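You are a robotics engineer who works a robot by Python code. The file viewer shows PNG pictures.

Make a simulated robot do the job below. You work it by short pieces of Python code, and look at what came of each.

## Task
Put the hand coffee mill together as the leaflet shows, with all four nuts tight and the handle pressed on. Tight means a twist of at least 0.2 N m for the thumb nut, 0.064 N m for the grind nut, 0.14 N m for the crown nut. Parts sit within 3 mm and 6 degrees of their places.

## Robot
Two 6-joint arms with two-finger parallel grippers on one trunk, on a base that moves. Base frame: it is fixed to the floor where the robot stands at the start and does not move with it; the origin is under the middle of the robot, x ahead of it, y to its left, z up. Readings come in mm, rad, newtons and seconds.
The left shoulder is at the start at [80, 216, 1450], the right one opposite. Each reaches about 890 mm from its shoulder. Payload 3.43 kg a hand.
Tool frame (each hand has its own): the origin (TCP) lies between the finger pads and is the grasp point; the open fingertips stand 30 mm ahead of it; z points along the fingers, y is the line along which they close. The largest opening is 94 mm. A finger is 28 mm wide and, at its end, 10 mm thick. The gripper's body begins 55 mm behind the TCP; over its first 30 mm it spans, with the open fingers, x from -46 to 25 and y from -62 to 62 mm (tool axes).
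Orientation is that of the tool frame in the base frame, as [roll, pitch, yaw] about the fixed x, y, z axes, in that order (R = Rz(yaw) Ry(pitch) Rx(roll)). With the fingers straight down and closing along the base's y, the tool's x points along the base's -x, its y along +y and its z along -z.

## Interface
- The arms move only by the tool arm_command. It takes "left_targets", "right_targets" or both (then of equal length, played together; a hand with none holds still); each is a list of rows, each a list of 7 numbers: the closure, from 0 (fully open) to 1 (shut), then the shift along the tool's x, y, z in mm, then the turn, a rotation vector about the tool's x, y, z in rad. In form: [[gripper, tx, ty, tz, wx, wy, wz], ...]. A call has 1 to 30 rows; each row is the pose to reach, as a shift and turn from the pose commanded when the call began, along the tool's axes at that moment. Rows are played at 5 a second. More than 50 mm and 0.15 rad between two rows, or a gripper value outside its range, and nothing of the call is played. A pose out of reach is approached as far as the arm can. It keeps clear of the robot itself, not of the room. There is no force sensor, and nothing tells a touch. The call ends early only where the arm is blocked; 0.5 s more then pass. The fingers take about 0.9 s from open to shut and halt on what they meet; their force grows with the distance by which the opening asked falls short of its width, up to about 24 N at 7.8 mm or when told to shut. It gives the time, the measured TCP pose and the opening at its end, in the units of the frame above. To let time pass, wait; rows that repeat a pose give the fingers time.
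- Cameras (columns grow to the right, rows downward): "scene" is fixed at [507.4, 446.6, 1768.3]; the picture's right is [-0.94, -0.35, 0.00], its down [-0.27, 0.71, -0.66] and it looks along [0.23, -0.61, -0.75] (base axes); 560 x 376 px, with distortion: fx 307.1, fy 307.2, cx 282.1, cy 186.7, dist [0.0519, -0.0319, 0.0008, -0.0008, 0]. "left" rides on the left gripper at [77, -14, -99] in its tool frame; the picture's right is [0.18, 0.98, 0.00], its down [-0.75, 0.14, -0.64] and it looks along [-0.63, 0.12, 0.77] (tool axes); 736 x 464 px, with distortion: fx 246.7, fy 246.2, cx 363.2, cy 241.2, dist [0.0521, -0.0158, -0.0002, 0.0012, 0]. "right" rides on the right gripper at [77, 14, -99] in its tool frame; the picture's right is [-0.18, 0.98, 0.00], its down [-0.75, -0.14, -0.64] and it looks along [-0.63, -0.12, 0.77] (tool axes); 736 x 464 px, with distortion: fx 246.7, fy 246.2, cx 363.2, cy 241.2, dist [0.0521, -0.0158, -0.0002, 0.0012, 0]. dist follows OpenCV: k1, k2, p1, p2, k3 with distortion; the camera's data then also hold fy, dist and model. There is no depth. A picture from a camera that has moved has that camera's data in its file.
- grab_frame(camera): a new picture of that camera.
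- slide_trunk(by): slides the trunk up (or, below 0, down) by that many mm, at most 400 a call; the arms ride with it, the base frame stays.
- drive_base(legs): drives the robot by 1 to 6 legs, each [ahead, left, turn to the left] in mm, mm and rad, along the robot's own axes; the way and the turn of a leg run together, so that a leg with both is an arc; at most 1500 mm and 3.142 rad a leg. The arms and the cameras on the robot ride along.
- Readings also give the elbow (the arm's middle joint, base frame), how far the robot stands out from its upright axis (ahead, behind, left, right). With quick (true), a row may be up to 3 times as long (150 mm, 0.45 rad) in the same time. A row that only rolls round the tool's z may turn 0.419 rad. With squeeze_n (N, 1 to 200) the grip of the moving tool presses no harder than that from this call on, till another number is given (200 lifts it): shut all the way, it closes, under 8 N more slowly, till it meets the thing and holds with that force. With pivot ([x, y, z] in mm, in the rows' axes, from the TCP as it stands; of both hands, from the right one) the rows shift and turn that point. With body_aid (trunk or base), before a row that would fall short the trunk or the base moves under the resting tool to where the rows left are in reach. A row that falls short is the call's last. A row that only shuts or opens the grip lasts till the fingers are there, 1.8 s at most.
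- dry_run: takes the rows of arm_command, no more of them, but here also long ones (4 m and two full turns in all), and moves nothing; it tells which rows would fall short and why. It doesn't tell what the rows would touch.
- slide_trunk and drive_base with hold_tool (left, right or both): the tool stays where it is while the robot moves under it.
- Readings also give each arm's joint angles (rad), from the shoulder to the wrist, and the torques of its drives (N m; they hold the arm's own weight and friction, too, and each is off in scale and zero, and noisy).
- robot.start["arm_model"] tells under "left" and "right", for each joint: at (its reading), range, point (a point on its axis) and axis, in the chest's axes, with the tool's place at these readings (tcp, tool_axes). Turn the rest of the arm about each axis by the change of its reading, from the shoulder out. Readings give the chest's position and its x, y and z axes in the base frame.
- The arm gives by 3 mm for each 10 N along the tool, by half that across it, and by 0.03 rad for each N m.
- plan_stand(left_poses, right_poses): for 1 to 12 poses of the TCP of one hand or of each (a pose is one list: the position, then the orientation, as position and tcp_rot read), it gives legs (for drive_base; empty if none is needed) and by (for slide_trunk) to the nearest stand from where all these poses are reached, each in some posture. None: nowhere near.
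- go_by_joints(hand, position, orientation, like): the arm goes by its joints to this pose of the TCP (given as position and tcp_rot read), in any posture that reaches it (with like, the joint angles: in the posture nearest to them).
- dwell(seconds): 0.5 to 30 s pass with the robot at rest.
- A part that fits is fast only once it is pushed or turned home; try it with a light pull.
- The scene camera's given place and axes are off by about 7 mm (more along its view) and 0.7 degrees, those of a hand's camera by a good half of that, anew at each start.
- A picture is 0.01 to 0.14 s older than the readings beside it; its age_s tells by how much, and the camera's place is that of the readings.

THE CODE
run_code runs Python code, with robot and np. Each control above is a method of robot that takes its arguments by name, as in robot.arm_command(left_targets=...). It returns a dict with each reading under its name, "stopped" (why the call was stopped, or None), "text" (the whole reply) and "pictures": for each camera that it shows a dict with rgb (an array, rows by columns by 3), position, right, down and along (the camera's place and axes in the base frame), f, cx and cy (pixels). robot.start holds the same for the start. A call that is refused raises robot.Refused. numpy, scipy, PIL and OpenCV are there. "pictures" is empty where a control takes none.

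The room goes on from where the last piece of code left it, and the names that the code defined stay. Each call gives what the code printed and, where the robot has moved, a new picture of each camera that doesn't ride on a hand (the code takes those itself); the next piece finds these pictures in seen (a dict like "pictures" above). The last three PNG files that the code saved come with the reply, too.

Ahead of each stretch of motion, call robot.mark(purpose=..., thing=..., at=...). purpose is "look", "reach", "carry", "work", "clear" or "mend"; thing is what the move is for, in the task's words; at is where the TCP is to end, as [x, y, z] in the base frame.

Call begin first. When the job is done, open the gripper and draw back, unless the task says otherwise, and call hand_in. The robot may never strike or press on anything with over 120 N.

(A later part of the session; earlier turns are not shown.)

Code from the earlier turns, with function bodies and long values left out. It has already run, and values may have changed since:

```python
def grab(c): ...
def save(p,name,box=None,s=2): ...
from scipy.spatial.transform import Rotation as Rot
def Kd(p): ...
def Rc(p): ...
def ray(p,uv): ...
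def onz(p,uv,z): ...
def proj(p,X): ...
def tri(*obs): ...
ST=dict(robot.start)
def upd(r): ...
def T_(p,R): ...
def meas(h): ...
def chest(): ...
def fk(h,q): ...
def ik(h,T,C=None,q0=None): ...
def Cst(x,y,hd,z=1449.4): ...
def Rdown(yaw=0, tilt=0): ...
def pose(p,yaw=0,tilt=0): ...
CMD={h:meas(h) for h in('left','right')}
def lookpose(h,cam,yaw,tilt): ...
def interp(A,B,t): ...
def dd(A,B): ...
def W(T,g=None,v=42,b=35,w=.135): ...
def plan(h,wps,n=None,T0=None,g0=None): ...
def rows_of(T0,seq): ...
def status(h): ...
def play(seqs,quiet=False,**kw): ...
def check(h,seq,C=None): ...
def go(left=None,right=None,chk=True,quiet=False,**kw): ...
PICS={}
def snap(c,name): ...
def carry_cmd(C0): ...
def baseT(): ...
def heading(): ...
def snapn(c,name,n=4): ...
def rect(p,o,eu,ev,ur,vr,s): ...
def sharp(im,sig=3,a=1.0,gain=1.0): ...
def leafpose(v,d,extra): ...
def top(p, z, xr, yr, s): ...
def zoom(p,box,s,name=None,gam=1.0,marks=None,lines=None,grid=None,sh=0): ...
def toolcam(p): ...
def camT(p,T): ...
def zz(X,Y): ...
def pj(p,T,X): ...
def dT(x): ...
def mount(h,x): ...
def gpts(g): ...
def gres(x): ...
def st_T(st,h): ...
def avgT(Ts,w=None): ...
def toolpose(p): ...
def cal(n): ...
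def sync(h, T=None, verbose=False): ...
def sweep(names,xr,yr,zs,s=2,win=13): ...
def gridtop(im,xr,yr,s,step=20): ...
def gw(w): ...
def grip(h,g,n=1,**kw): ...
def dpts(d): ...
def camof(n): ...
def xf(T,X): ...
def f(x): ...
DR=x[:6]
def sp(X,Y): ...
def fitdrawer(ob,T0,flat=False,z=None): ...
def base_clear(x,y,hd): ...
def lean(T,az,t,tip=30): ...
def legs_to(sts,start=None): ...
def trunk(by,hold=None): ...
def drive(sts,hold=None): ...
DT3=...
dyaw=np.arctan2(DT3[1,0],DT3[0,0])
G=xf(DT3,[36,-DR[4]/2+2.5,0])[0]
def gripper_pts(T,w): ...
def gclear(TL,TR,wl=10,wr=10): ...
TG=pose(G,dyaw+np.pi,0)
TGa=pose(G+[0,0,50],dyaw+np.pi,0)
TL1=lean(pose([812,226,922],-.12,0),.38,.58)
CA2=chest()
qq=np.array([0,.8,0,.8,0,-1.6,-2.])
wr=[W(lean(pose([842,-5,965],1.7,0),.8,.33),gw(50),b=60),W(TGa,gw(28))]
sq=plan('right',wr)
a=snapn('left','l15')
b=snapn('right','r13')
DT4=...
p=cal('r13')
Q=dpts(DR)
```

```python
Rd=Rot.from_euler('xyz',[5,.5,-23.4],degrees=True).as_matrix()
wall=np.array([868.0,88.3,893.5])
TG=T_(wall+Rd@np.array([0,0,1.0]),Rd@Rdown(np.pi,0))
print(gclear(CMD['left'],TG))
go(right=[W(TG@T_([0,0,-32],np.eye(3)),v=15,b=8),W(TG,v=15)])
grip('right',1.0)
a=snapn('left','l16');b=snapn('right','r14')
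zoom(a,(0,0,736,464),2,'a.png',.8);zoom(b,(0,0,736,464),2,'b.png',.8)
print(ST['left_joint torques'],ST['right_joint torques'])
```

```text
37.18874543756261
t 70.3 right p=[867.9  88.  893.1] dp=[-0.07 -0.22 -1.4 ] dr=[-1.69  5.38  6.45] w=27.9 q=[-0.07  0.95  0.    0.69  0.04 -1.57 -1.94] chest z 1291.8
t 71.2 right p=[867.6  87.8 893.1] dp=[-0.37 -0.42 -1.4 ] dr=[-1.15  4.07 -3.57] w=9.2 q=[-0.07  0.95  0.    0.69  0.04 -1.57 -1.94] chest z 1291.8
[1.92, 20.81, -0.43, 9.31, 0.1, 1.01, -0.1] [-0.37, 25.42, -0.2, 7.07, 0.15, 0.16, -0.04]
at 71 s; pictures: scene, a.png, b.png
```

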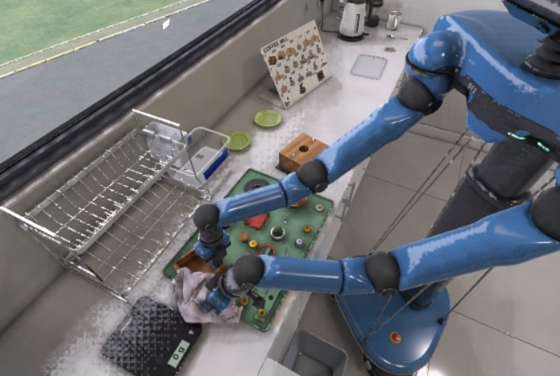

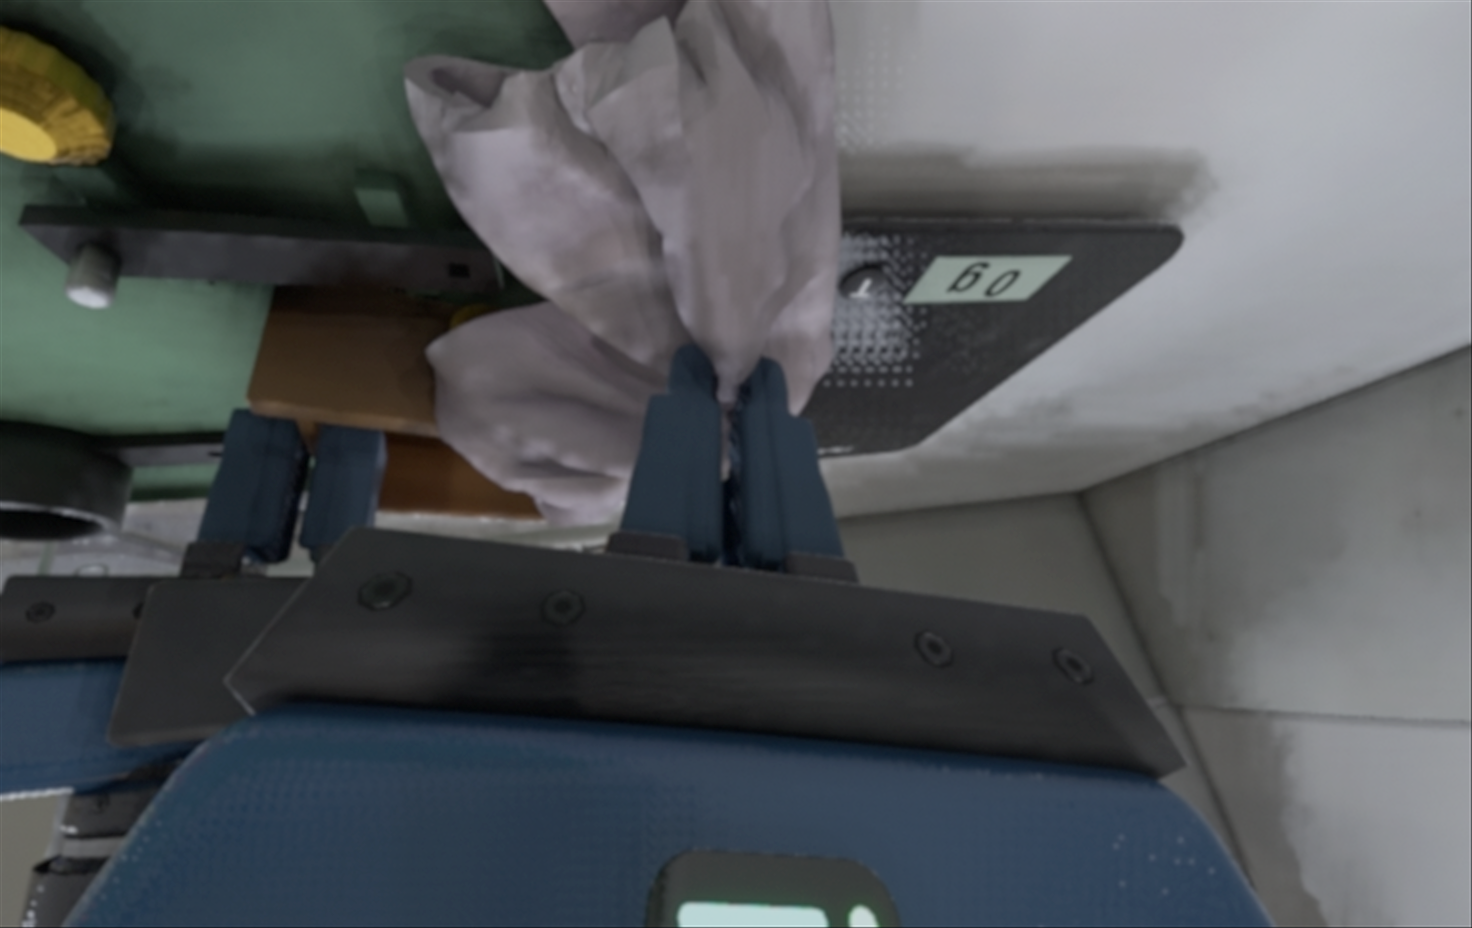

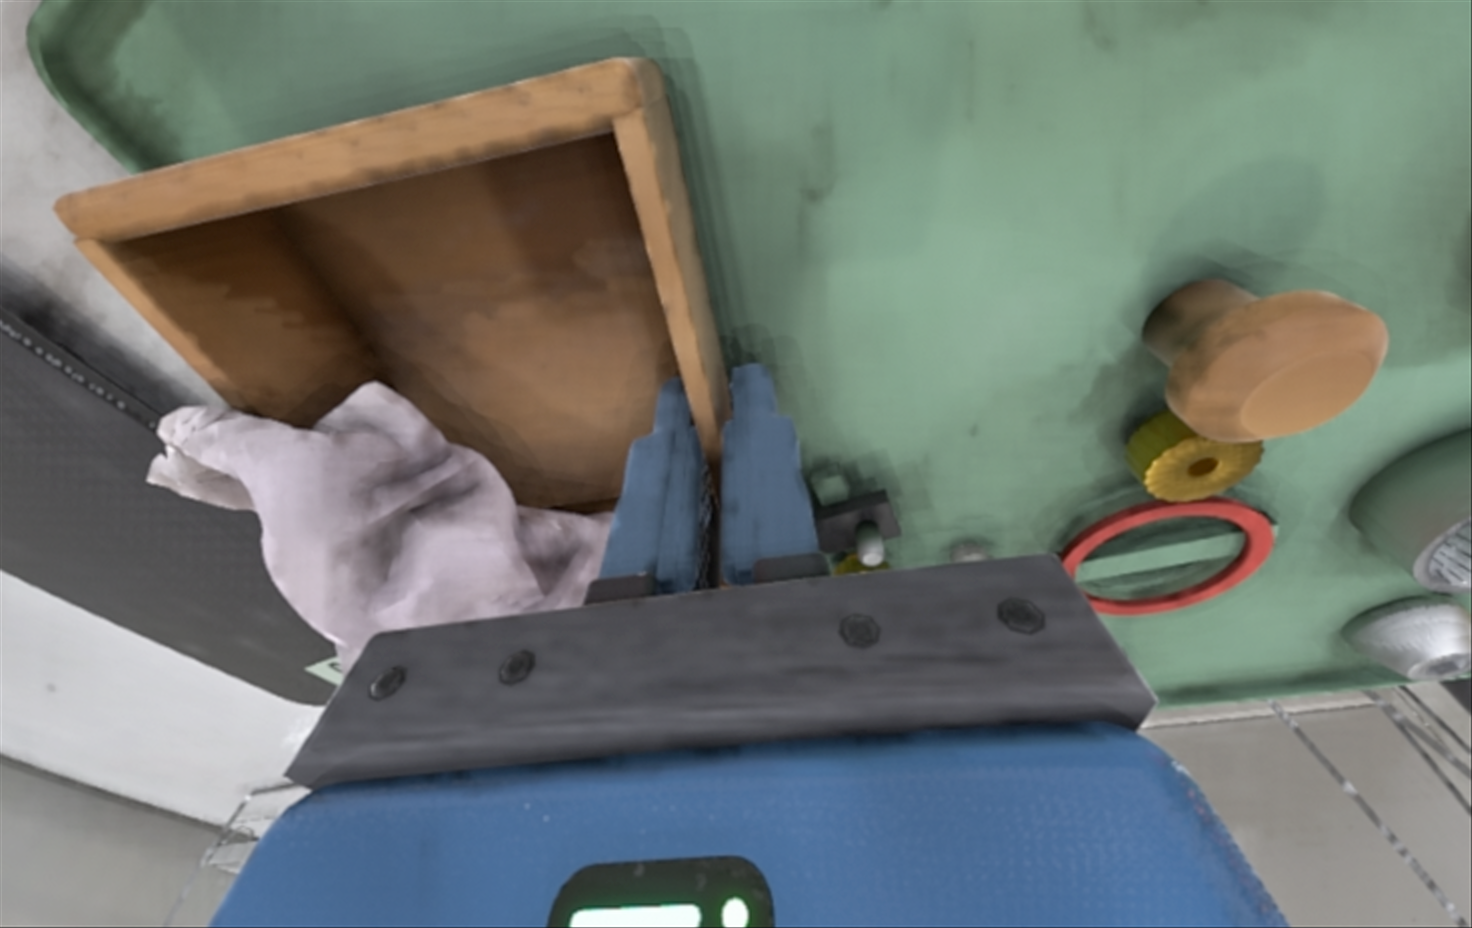

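```python
print(ST['right_width'])
def sh(T,d): return T_(T[:3,3]+np.array(d,float),T[:3,:3])
TRa=pose(CMD['right'][:3,3]+[4,-6,42],np.radians(-23.4)+np.pi,0);TLa=sh(CMD['left'],[4,0,42])
TRb=sh(TRa,[-6,-30,0]);TLb=lean(pose([818,252,990],-.12,0),.38,.66)
robot.mark(purpose='mend',thing='cloth snagged on the drawer',at=list(map(float,TLb[:3,3])))
go(left=[W(TLa,v=14,b=12),W(TLb,v=10)],right=[W(TRa,v=14,b=12),W(TRb,v=8)])
a=snapn('left','l17',2);b=snapn('right','r15',2)
zoom(a,(0,0,736,464),2,'a.png',.8);zoom(b,(0,0,736,464),2,'b.png',.8)
print(ST['left_joint torques'],ST['right_joint torques'])
```

```text
9.2
t 73.8 left p=[ 803.5  243.  1011.6] dp=[ 2.58 -2.18 -2.1 ] dr=[-7.27  0.77 -3.22] w=3.8 q=[-0.29  0.88  0.    1.07  0.04 -1.3  -0.55] chest z 1291.8
t 73.8 right p=[866.4  52.2 937.8] dp=[ 0.43 -0.02  1.3 ] dr=[-0.15  1.15  0.41] w=9.2 q=[-0.04  0.91  0.    0.92  0.   -1.83 -1.97] chest z 1291.8
[5.46, 22.48, -0.29, 9.96, -0.78, 1.59, -0.04] [2.11, 23.2, -0.28, 6.71, -0.76, -0.59, -0.02]
at 74 s; pictures: scene, a.png, b.png
```

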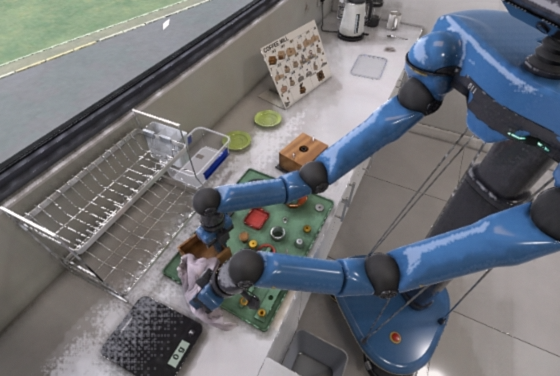

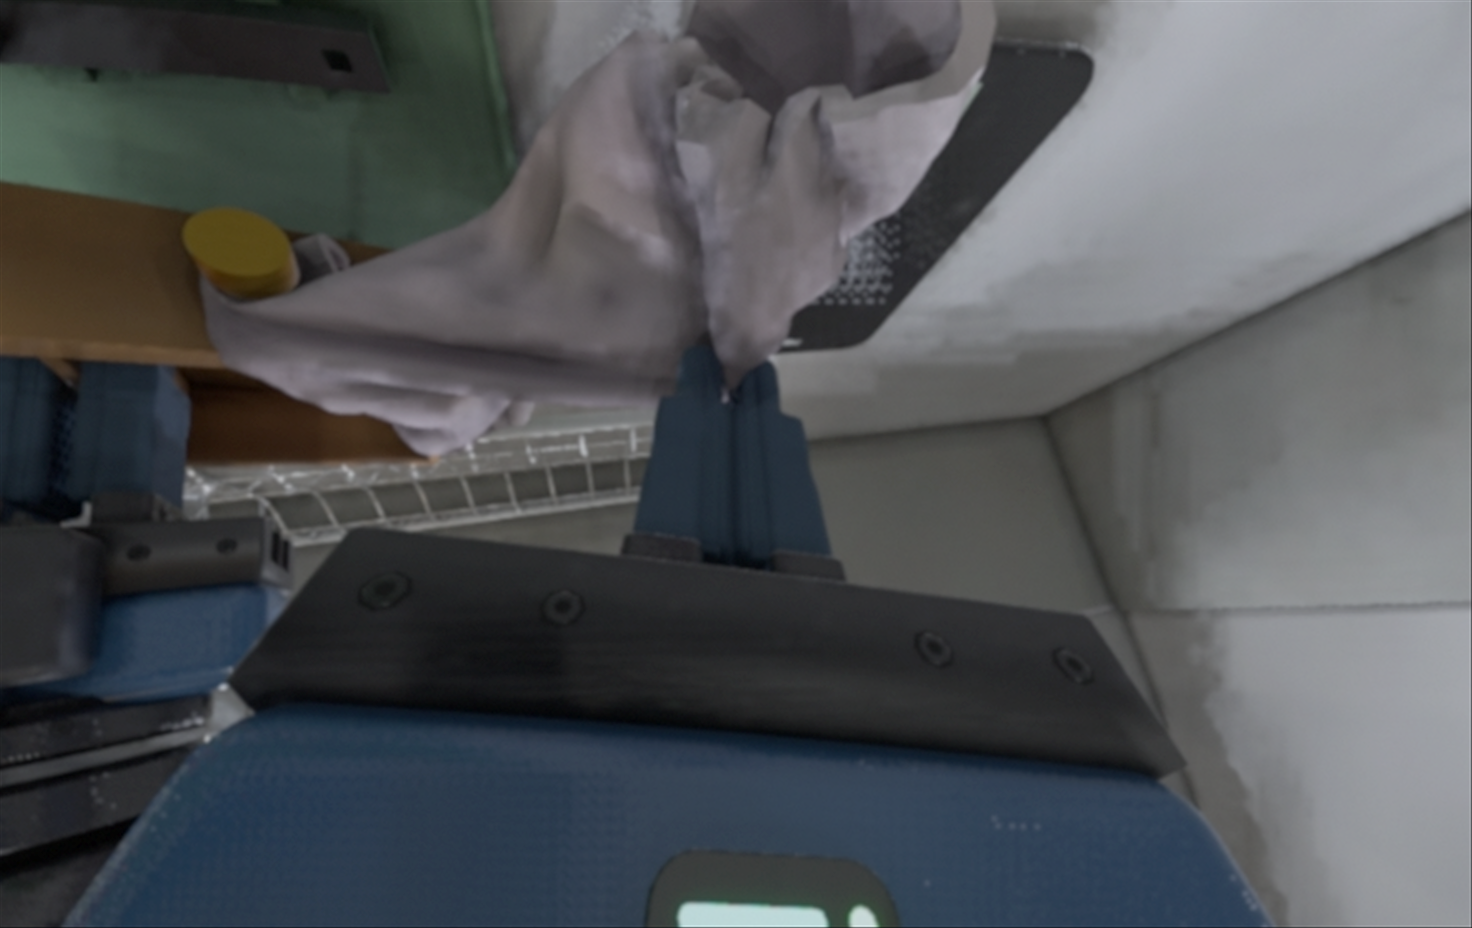

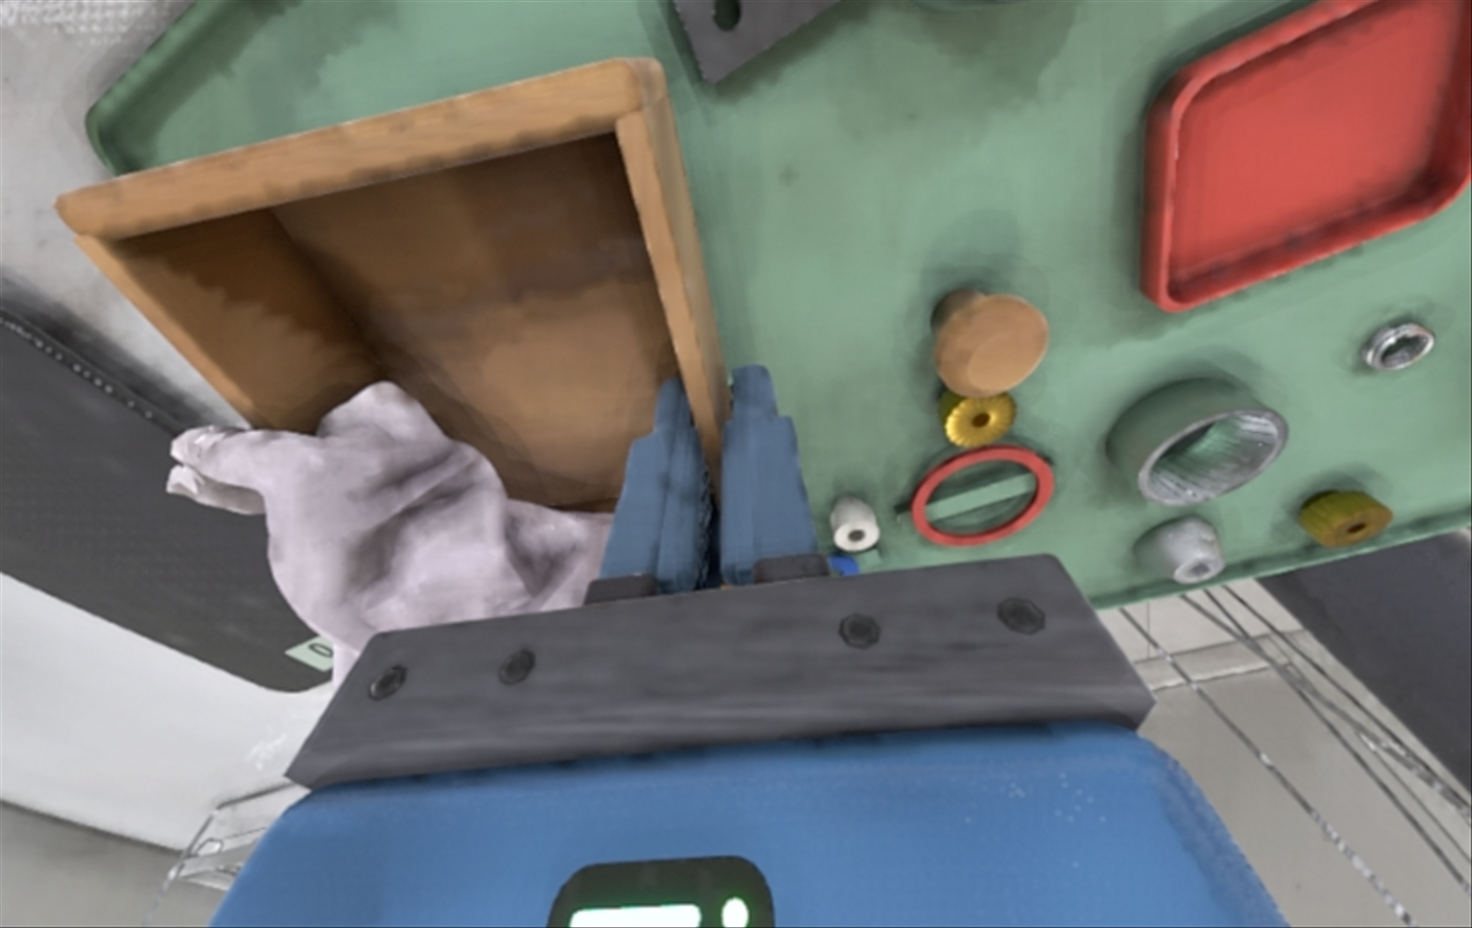

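```python
zoom(PICS['l17'],(60,70,260,240),6,'c.png',.7,sh=.6)
T1=lean(pose([806,205,1028],-.12,0),.38,.66);T2=lean(pose([786,140,1048],-.12,0),.38,.66)
wl=[W(T1,v=12),W(T2,v=12)]
sq=plan('left',wl);print(check('left',sq),[round(gclear(T,CMD['right'])) for T,g in sq])
go(left=wl)
a=snapn('left','l18',2);b=snapn('right','r16',2)
zoom(a,(0,0,736,464),2,'a.png',.8);zoom(b,(0,0,736,464),2,'b.png',.8)
print(ST['left_joint torques'],ST['right_joint torques'])
```

```text
(np.float64(1.1731654999499406e-12), 11, array([-0.45,  0.76,  0.  ,  1.53, -0.07, -1.63, -0.42])) [61, 58, 53, 49, 48, 50, 48, 45, 46, 49, 47, 45]
t 76.6 left p=[ 771.5  133.7 1071.9] dp=[2.58 0.52 0.2 ] dr=[-3.17 -0.16 -1.52] w=3.7 q=[-0.45  0.77  0.    1.51 -0.07 -1.62 -0.42] chest z 1291.8
[1.86, 19.56, -0.09, 8.36, -0.03, 0.97, -0.08] [-0.3, 25.36, -0.22, 7.55, -0.01, 0.08, 0.01]
at 77 s; pictures: scene, c.png, a.png, b.png
```

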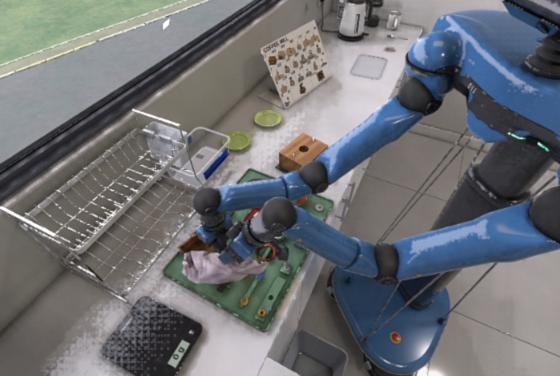

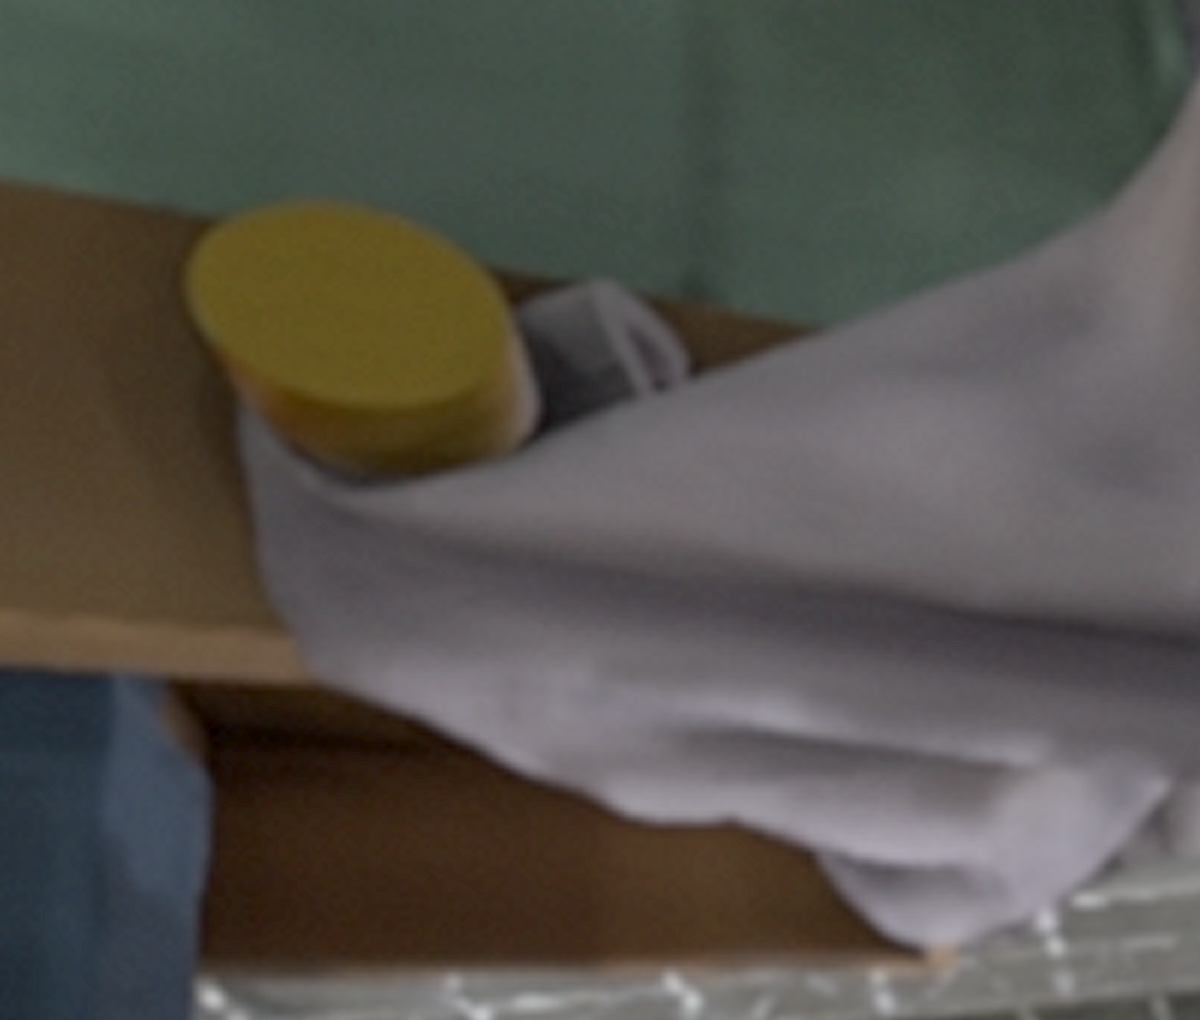

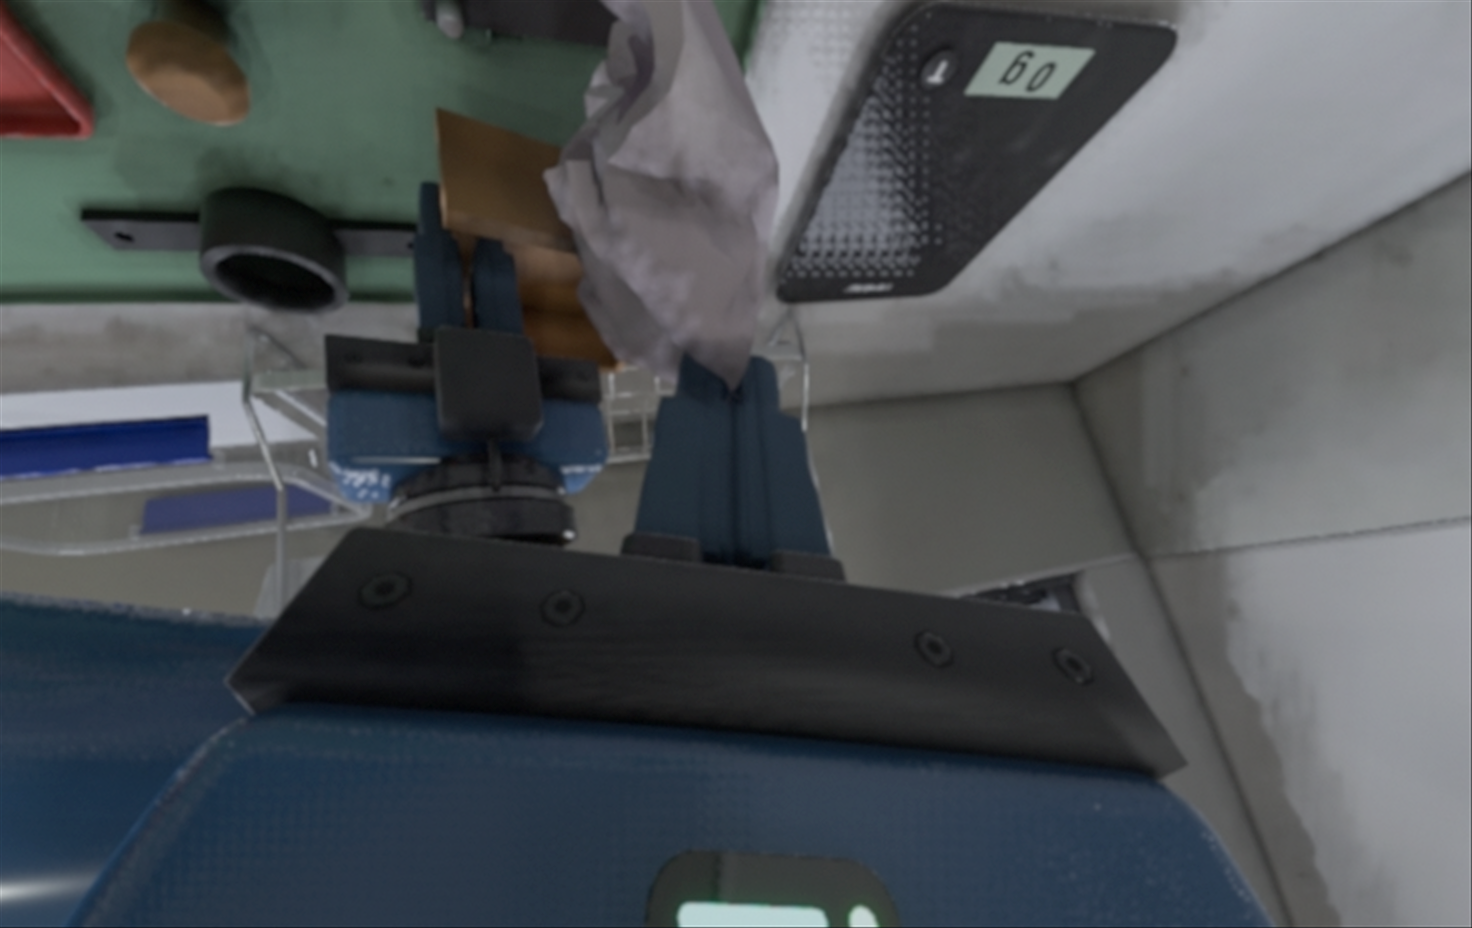

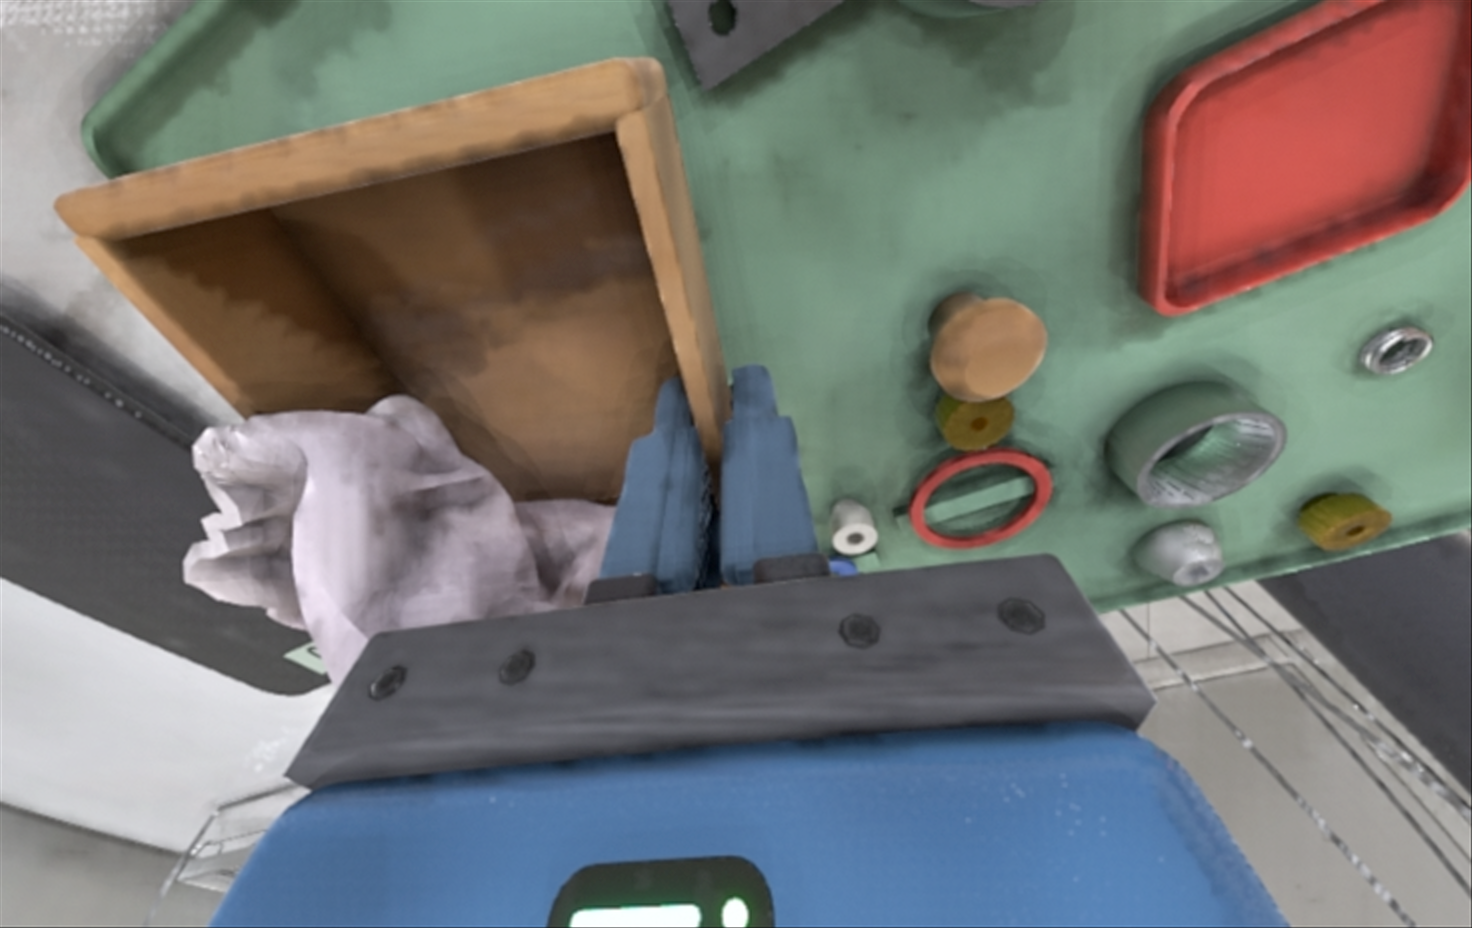

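```python
trunk(45)
T3=sh(CMD['left'],[-30,0,28])
print(check('left',plan('left',[T3])))
go(left=[W(T3,v=7)])
a=snapn('left','l19',2);b=snapn('right','r17',2)
zoom(a,(0,0,736,464),2,'a.png',.8);zoom(b,(0,0,736,464),2,'b.png',.8)
print(ST['left_joint torques'],ST['right_joint torques'])
```

```text
trunk None [214.8, -271.8, 1335.6] [-667.0, 173.0] [('left', array([ 2.38,  1.12, 44.7 ])), ('right', array([ 1.03, -1.02, 44.1 ]))]
(np.float64(1.7240072698802555e-13), 0, array([-0.44,  0.75,  0.  ,  1.66, -0.05, -1.75, -0.44]))
t 80.1 left p=[ 741.1  134.  1143.6] dp=[-0.2 -0.3 -0.8] dr=[-0.44 -1.95 -1.  ] w=3.7 q=[-0.43  0.75  0.    1.66 -0.05 -1.75 -0.44] chest z 1335.0
[2.85, 20.91, -0.26, 9.9, -0.42, 1.17, -0.13] [1.4, 22.43, -0.33, 6.21, -0.76, 0.23, 0.07]
at 82 s; pictures: scene, a.png, b.png
```

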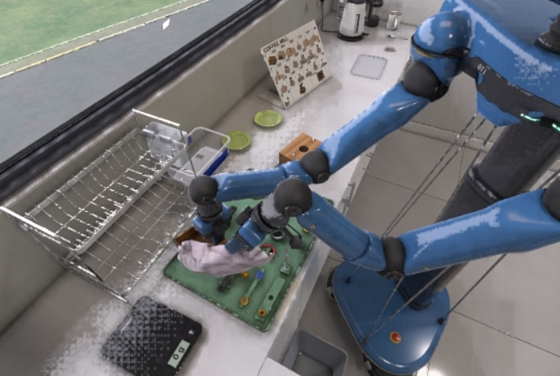

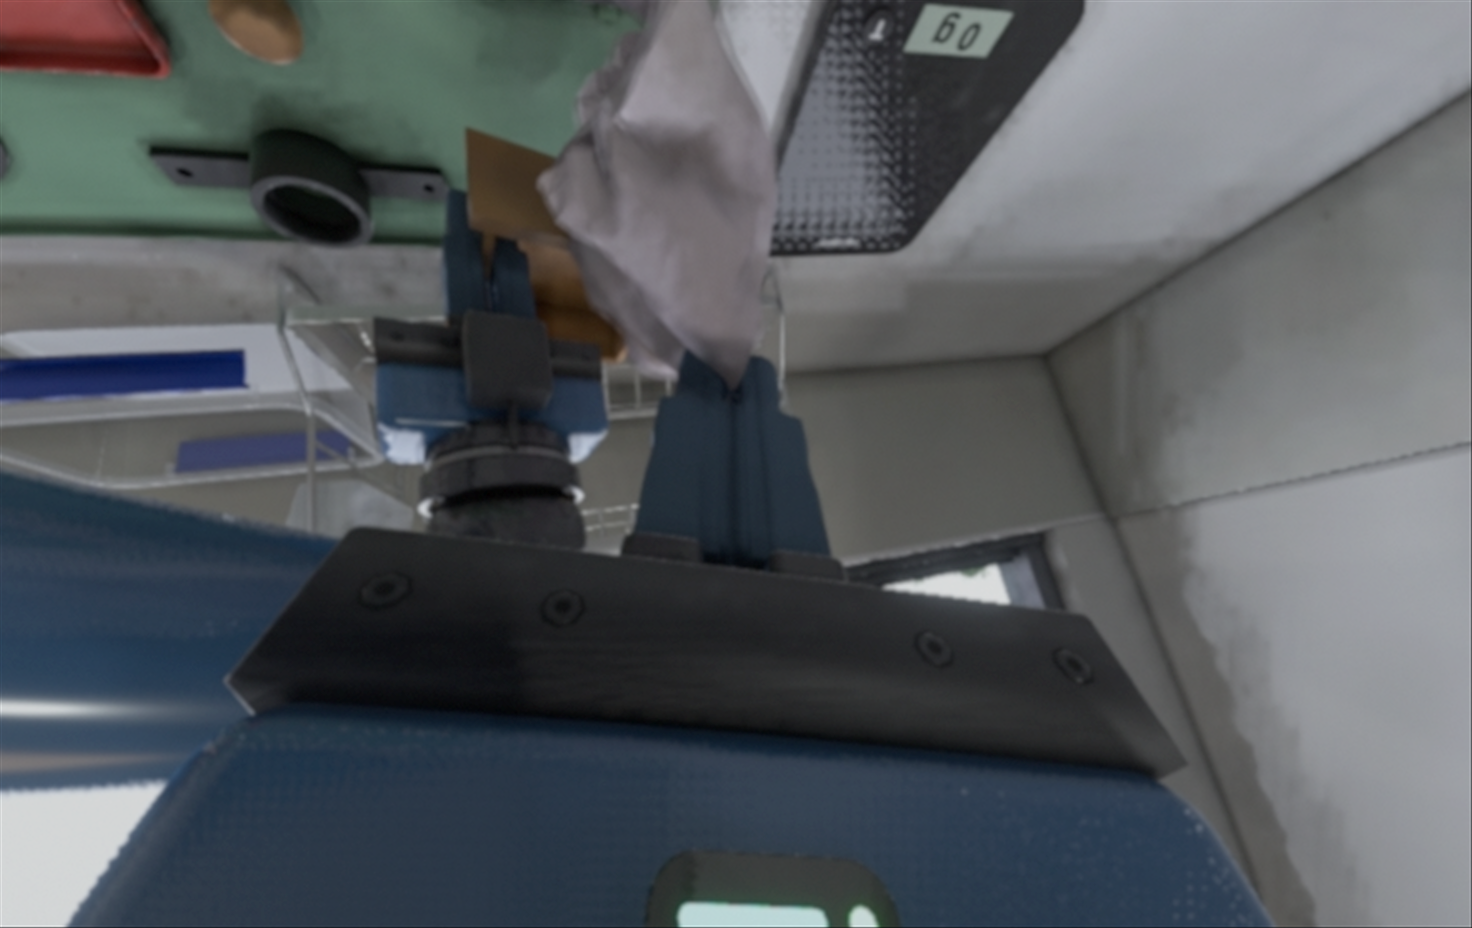

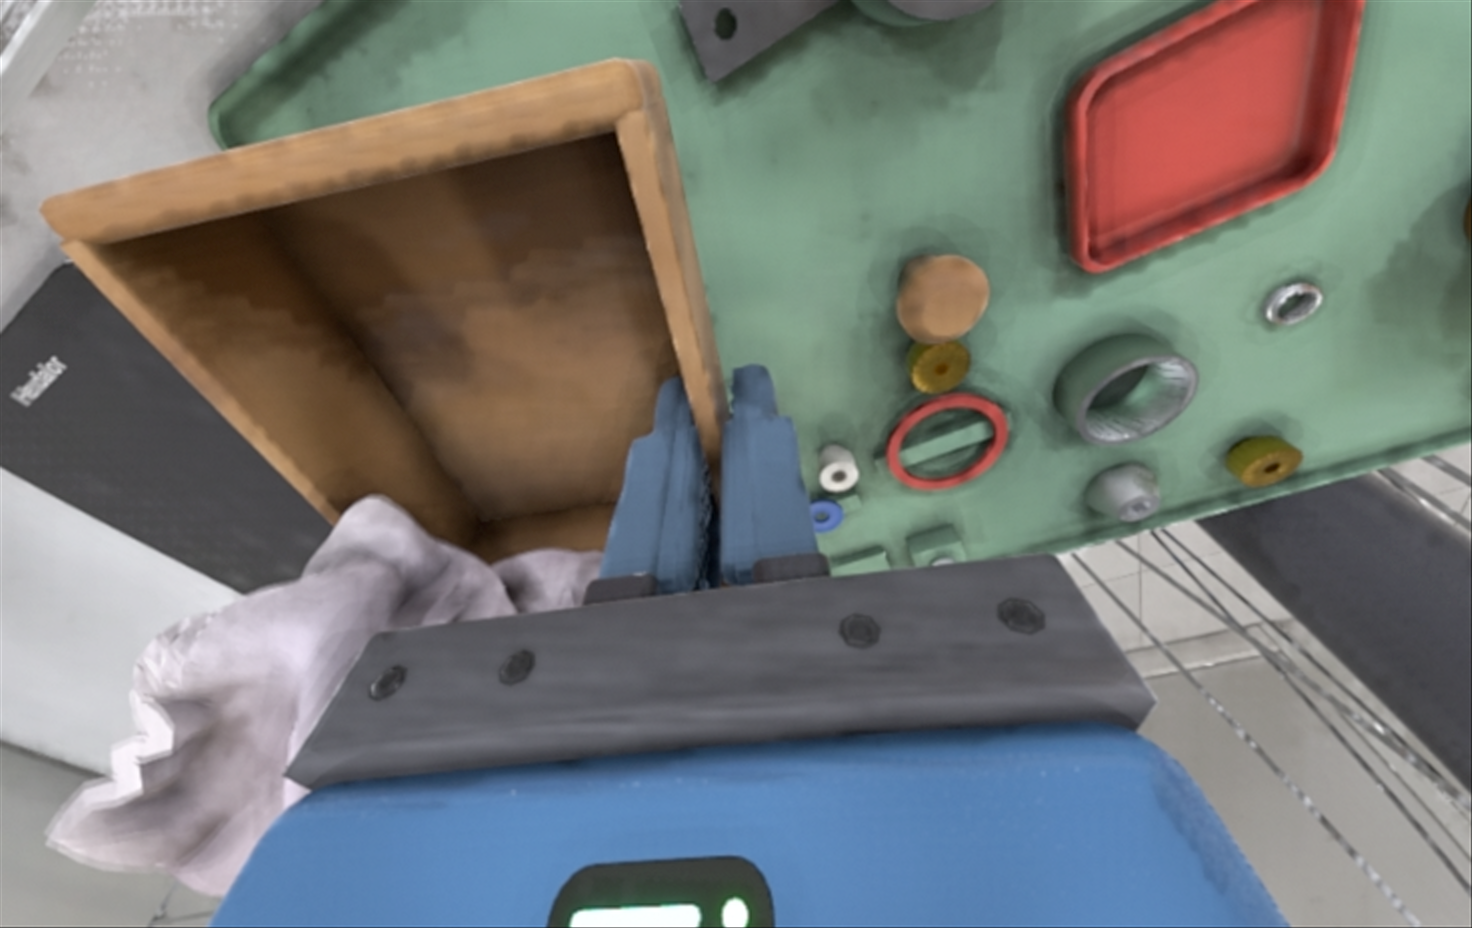

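```python
T4=sh(CMD['left'],[-26,0,18])
go(left=[W(T4,v=6)])
a=snapn('left','l20',2);b=snapn('right','r18',2);s=snapn('scene','s8',2)
zoom(a,(0,0,736,464),2,'a.png',.8);zoom(b,(0,0,736,464),2,'b.png',.8);zoom(s,(150,180,310,330),7,'c.png')
print(ST['left_joint torques'],ST['right_joint torques'])
```

```text
t 84.1 left p=[ 715.6  133.1 1162. ] dp=[ 0.3 -1.2 -0.4] dr=[ 0.38 -2.14 -0.46] w=3.7 q=[-0.42  0.74  0.    1.77 -0.04 -1.85 -0.45] chest z 1335.0
[2.46, 19.54, -0.01, 8.7, -0.18, 1.02, -0.09] [0.98, 24.54, -0.14, 6.74, -0.62, 0.29, 0.08]
at 88 s; pictures: scene, a.png, b.png, c.png
```

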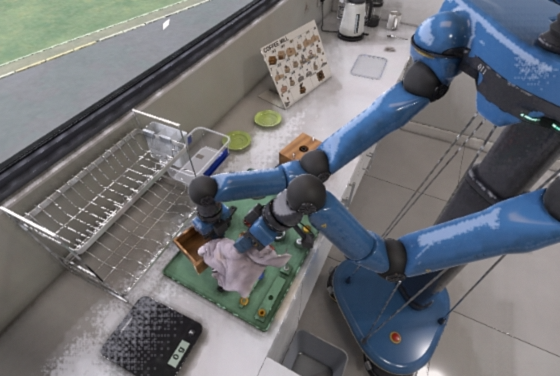

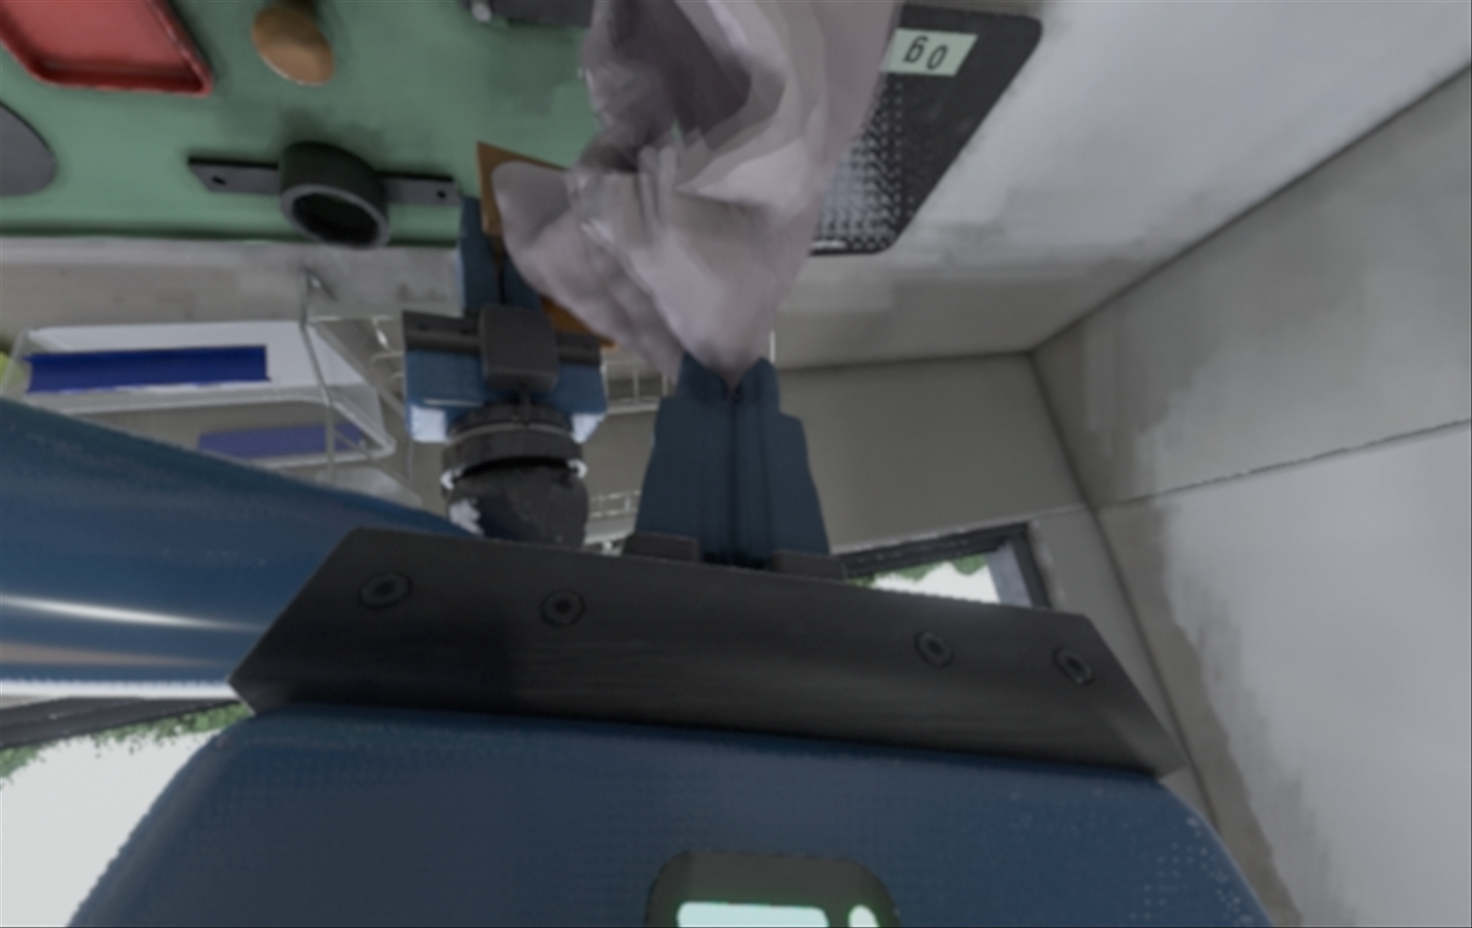

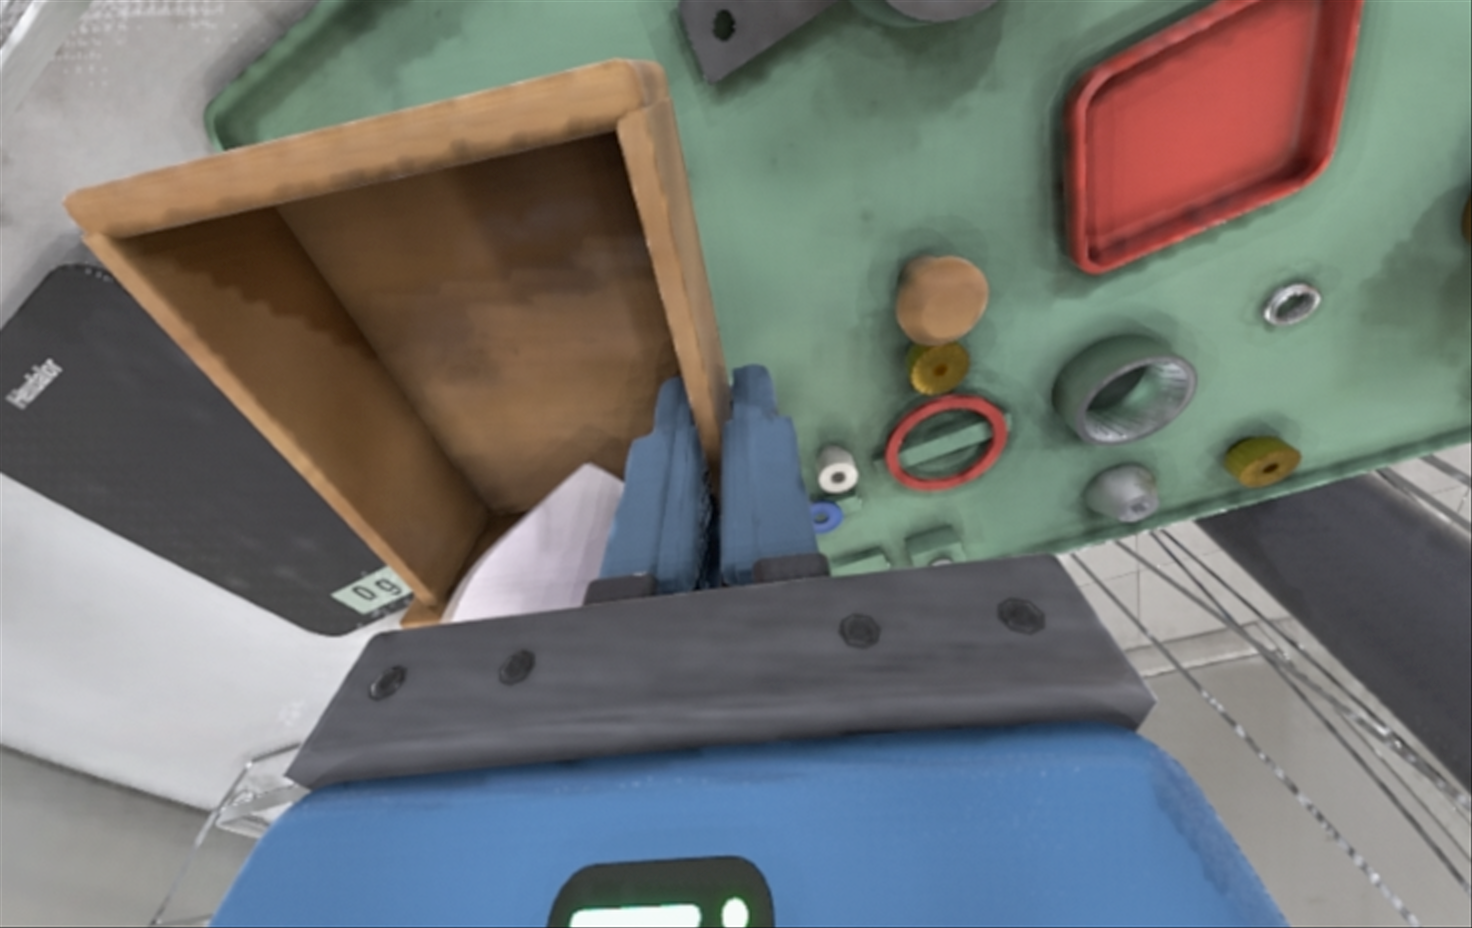

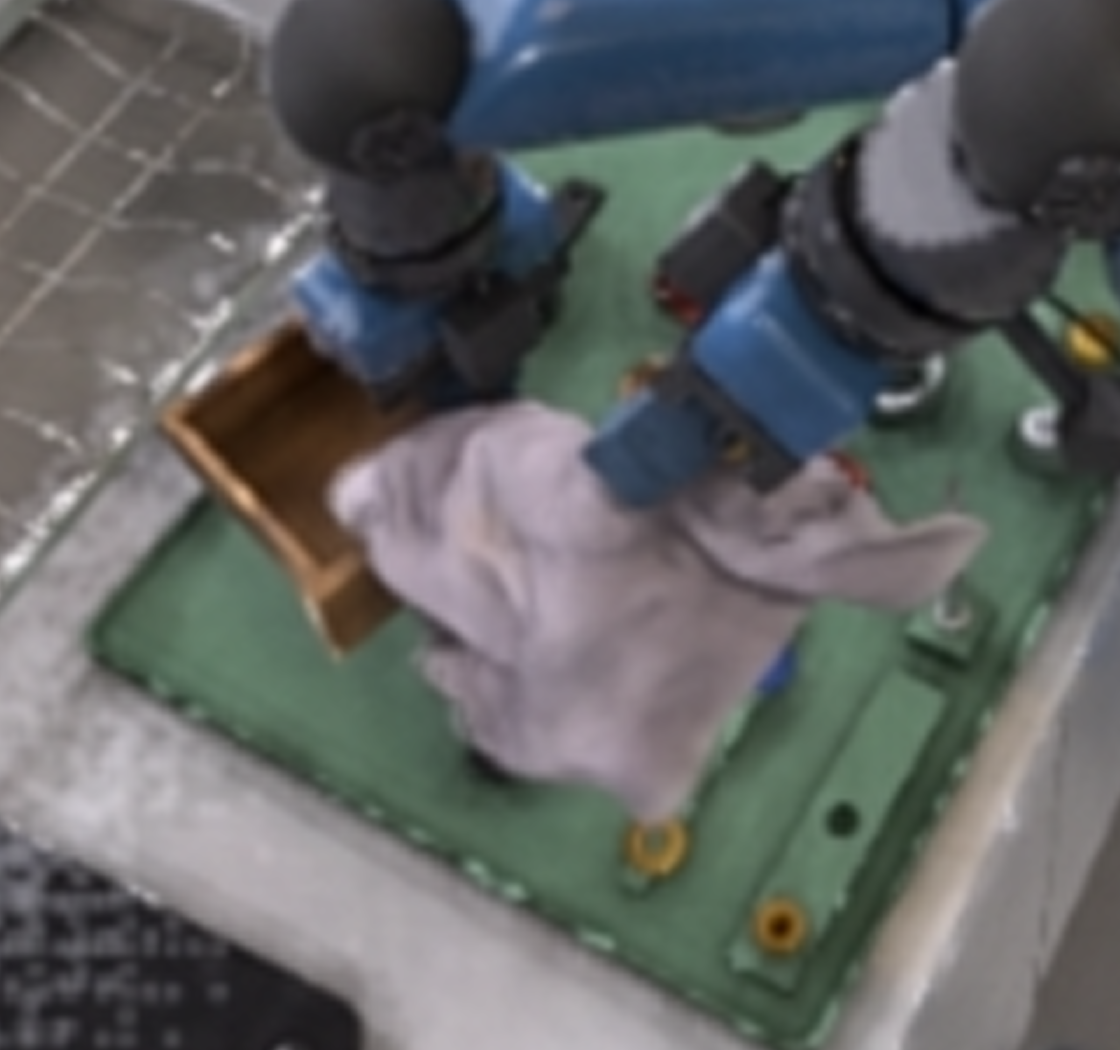

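```python
robot.mark(purpose='carry',thing='cloth that covers the parts',at=[660,385,920])
go(left=[W(lean(pose([700,235,1130],-.05,0),.5,.62),v=22)])
a=snap('left','l21');b=snap('right','r19');s=snap('scene','s9')
zoom(a,(0,0,736,464),2,'a.png',.8);zoom(b,(0,0,736,464),2,'b.png',.8);zoom(s,(130,180,330,376),6,'c.png')
print(ST['left_joint torques'],ST['right_joint torques'])
```

```text
t 91.0 left p=[ 685.5  227.  1155.4] dp=[0.8  0.36 0.98] dr=[ 4.15  1.64 -2.78] w=3.8 q=[-0.26  0.76  0.    1.71 -0.02 -1.84 -0.53] chest z 1335.0
[2.08, 17.93, -0.13, 7.84, 0.23, 1.09, -0.08] [-0.33, 26.19, -0.24, 7.51, 0.11, 0.1, -0.04]
at 93 s; pictures: scene, a.png, b.png, c.png
```

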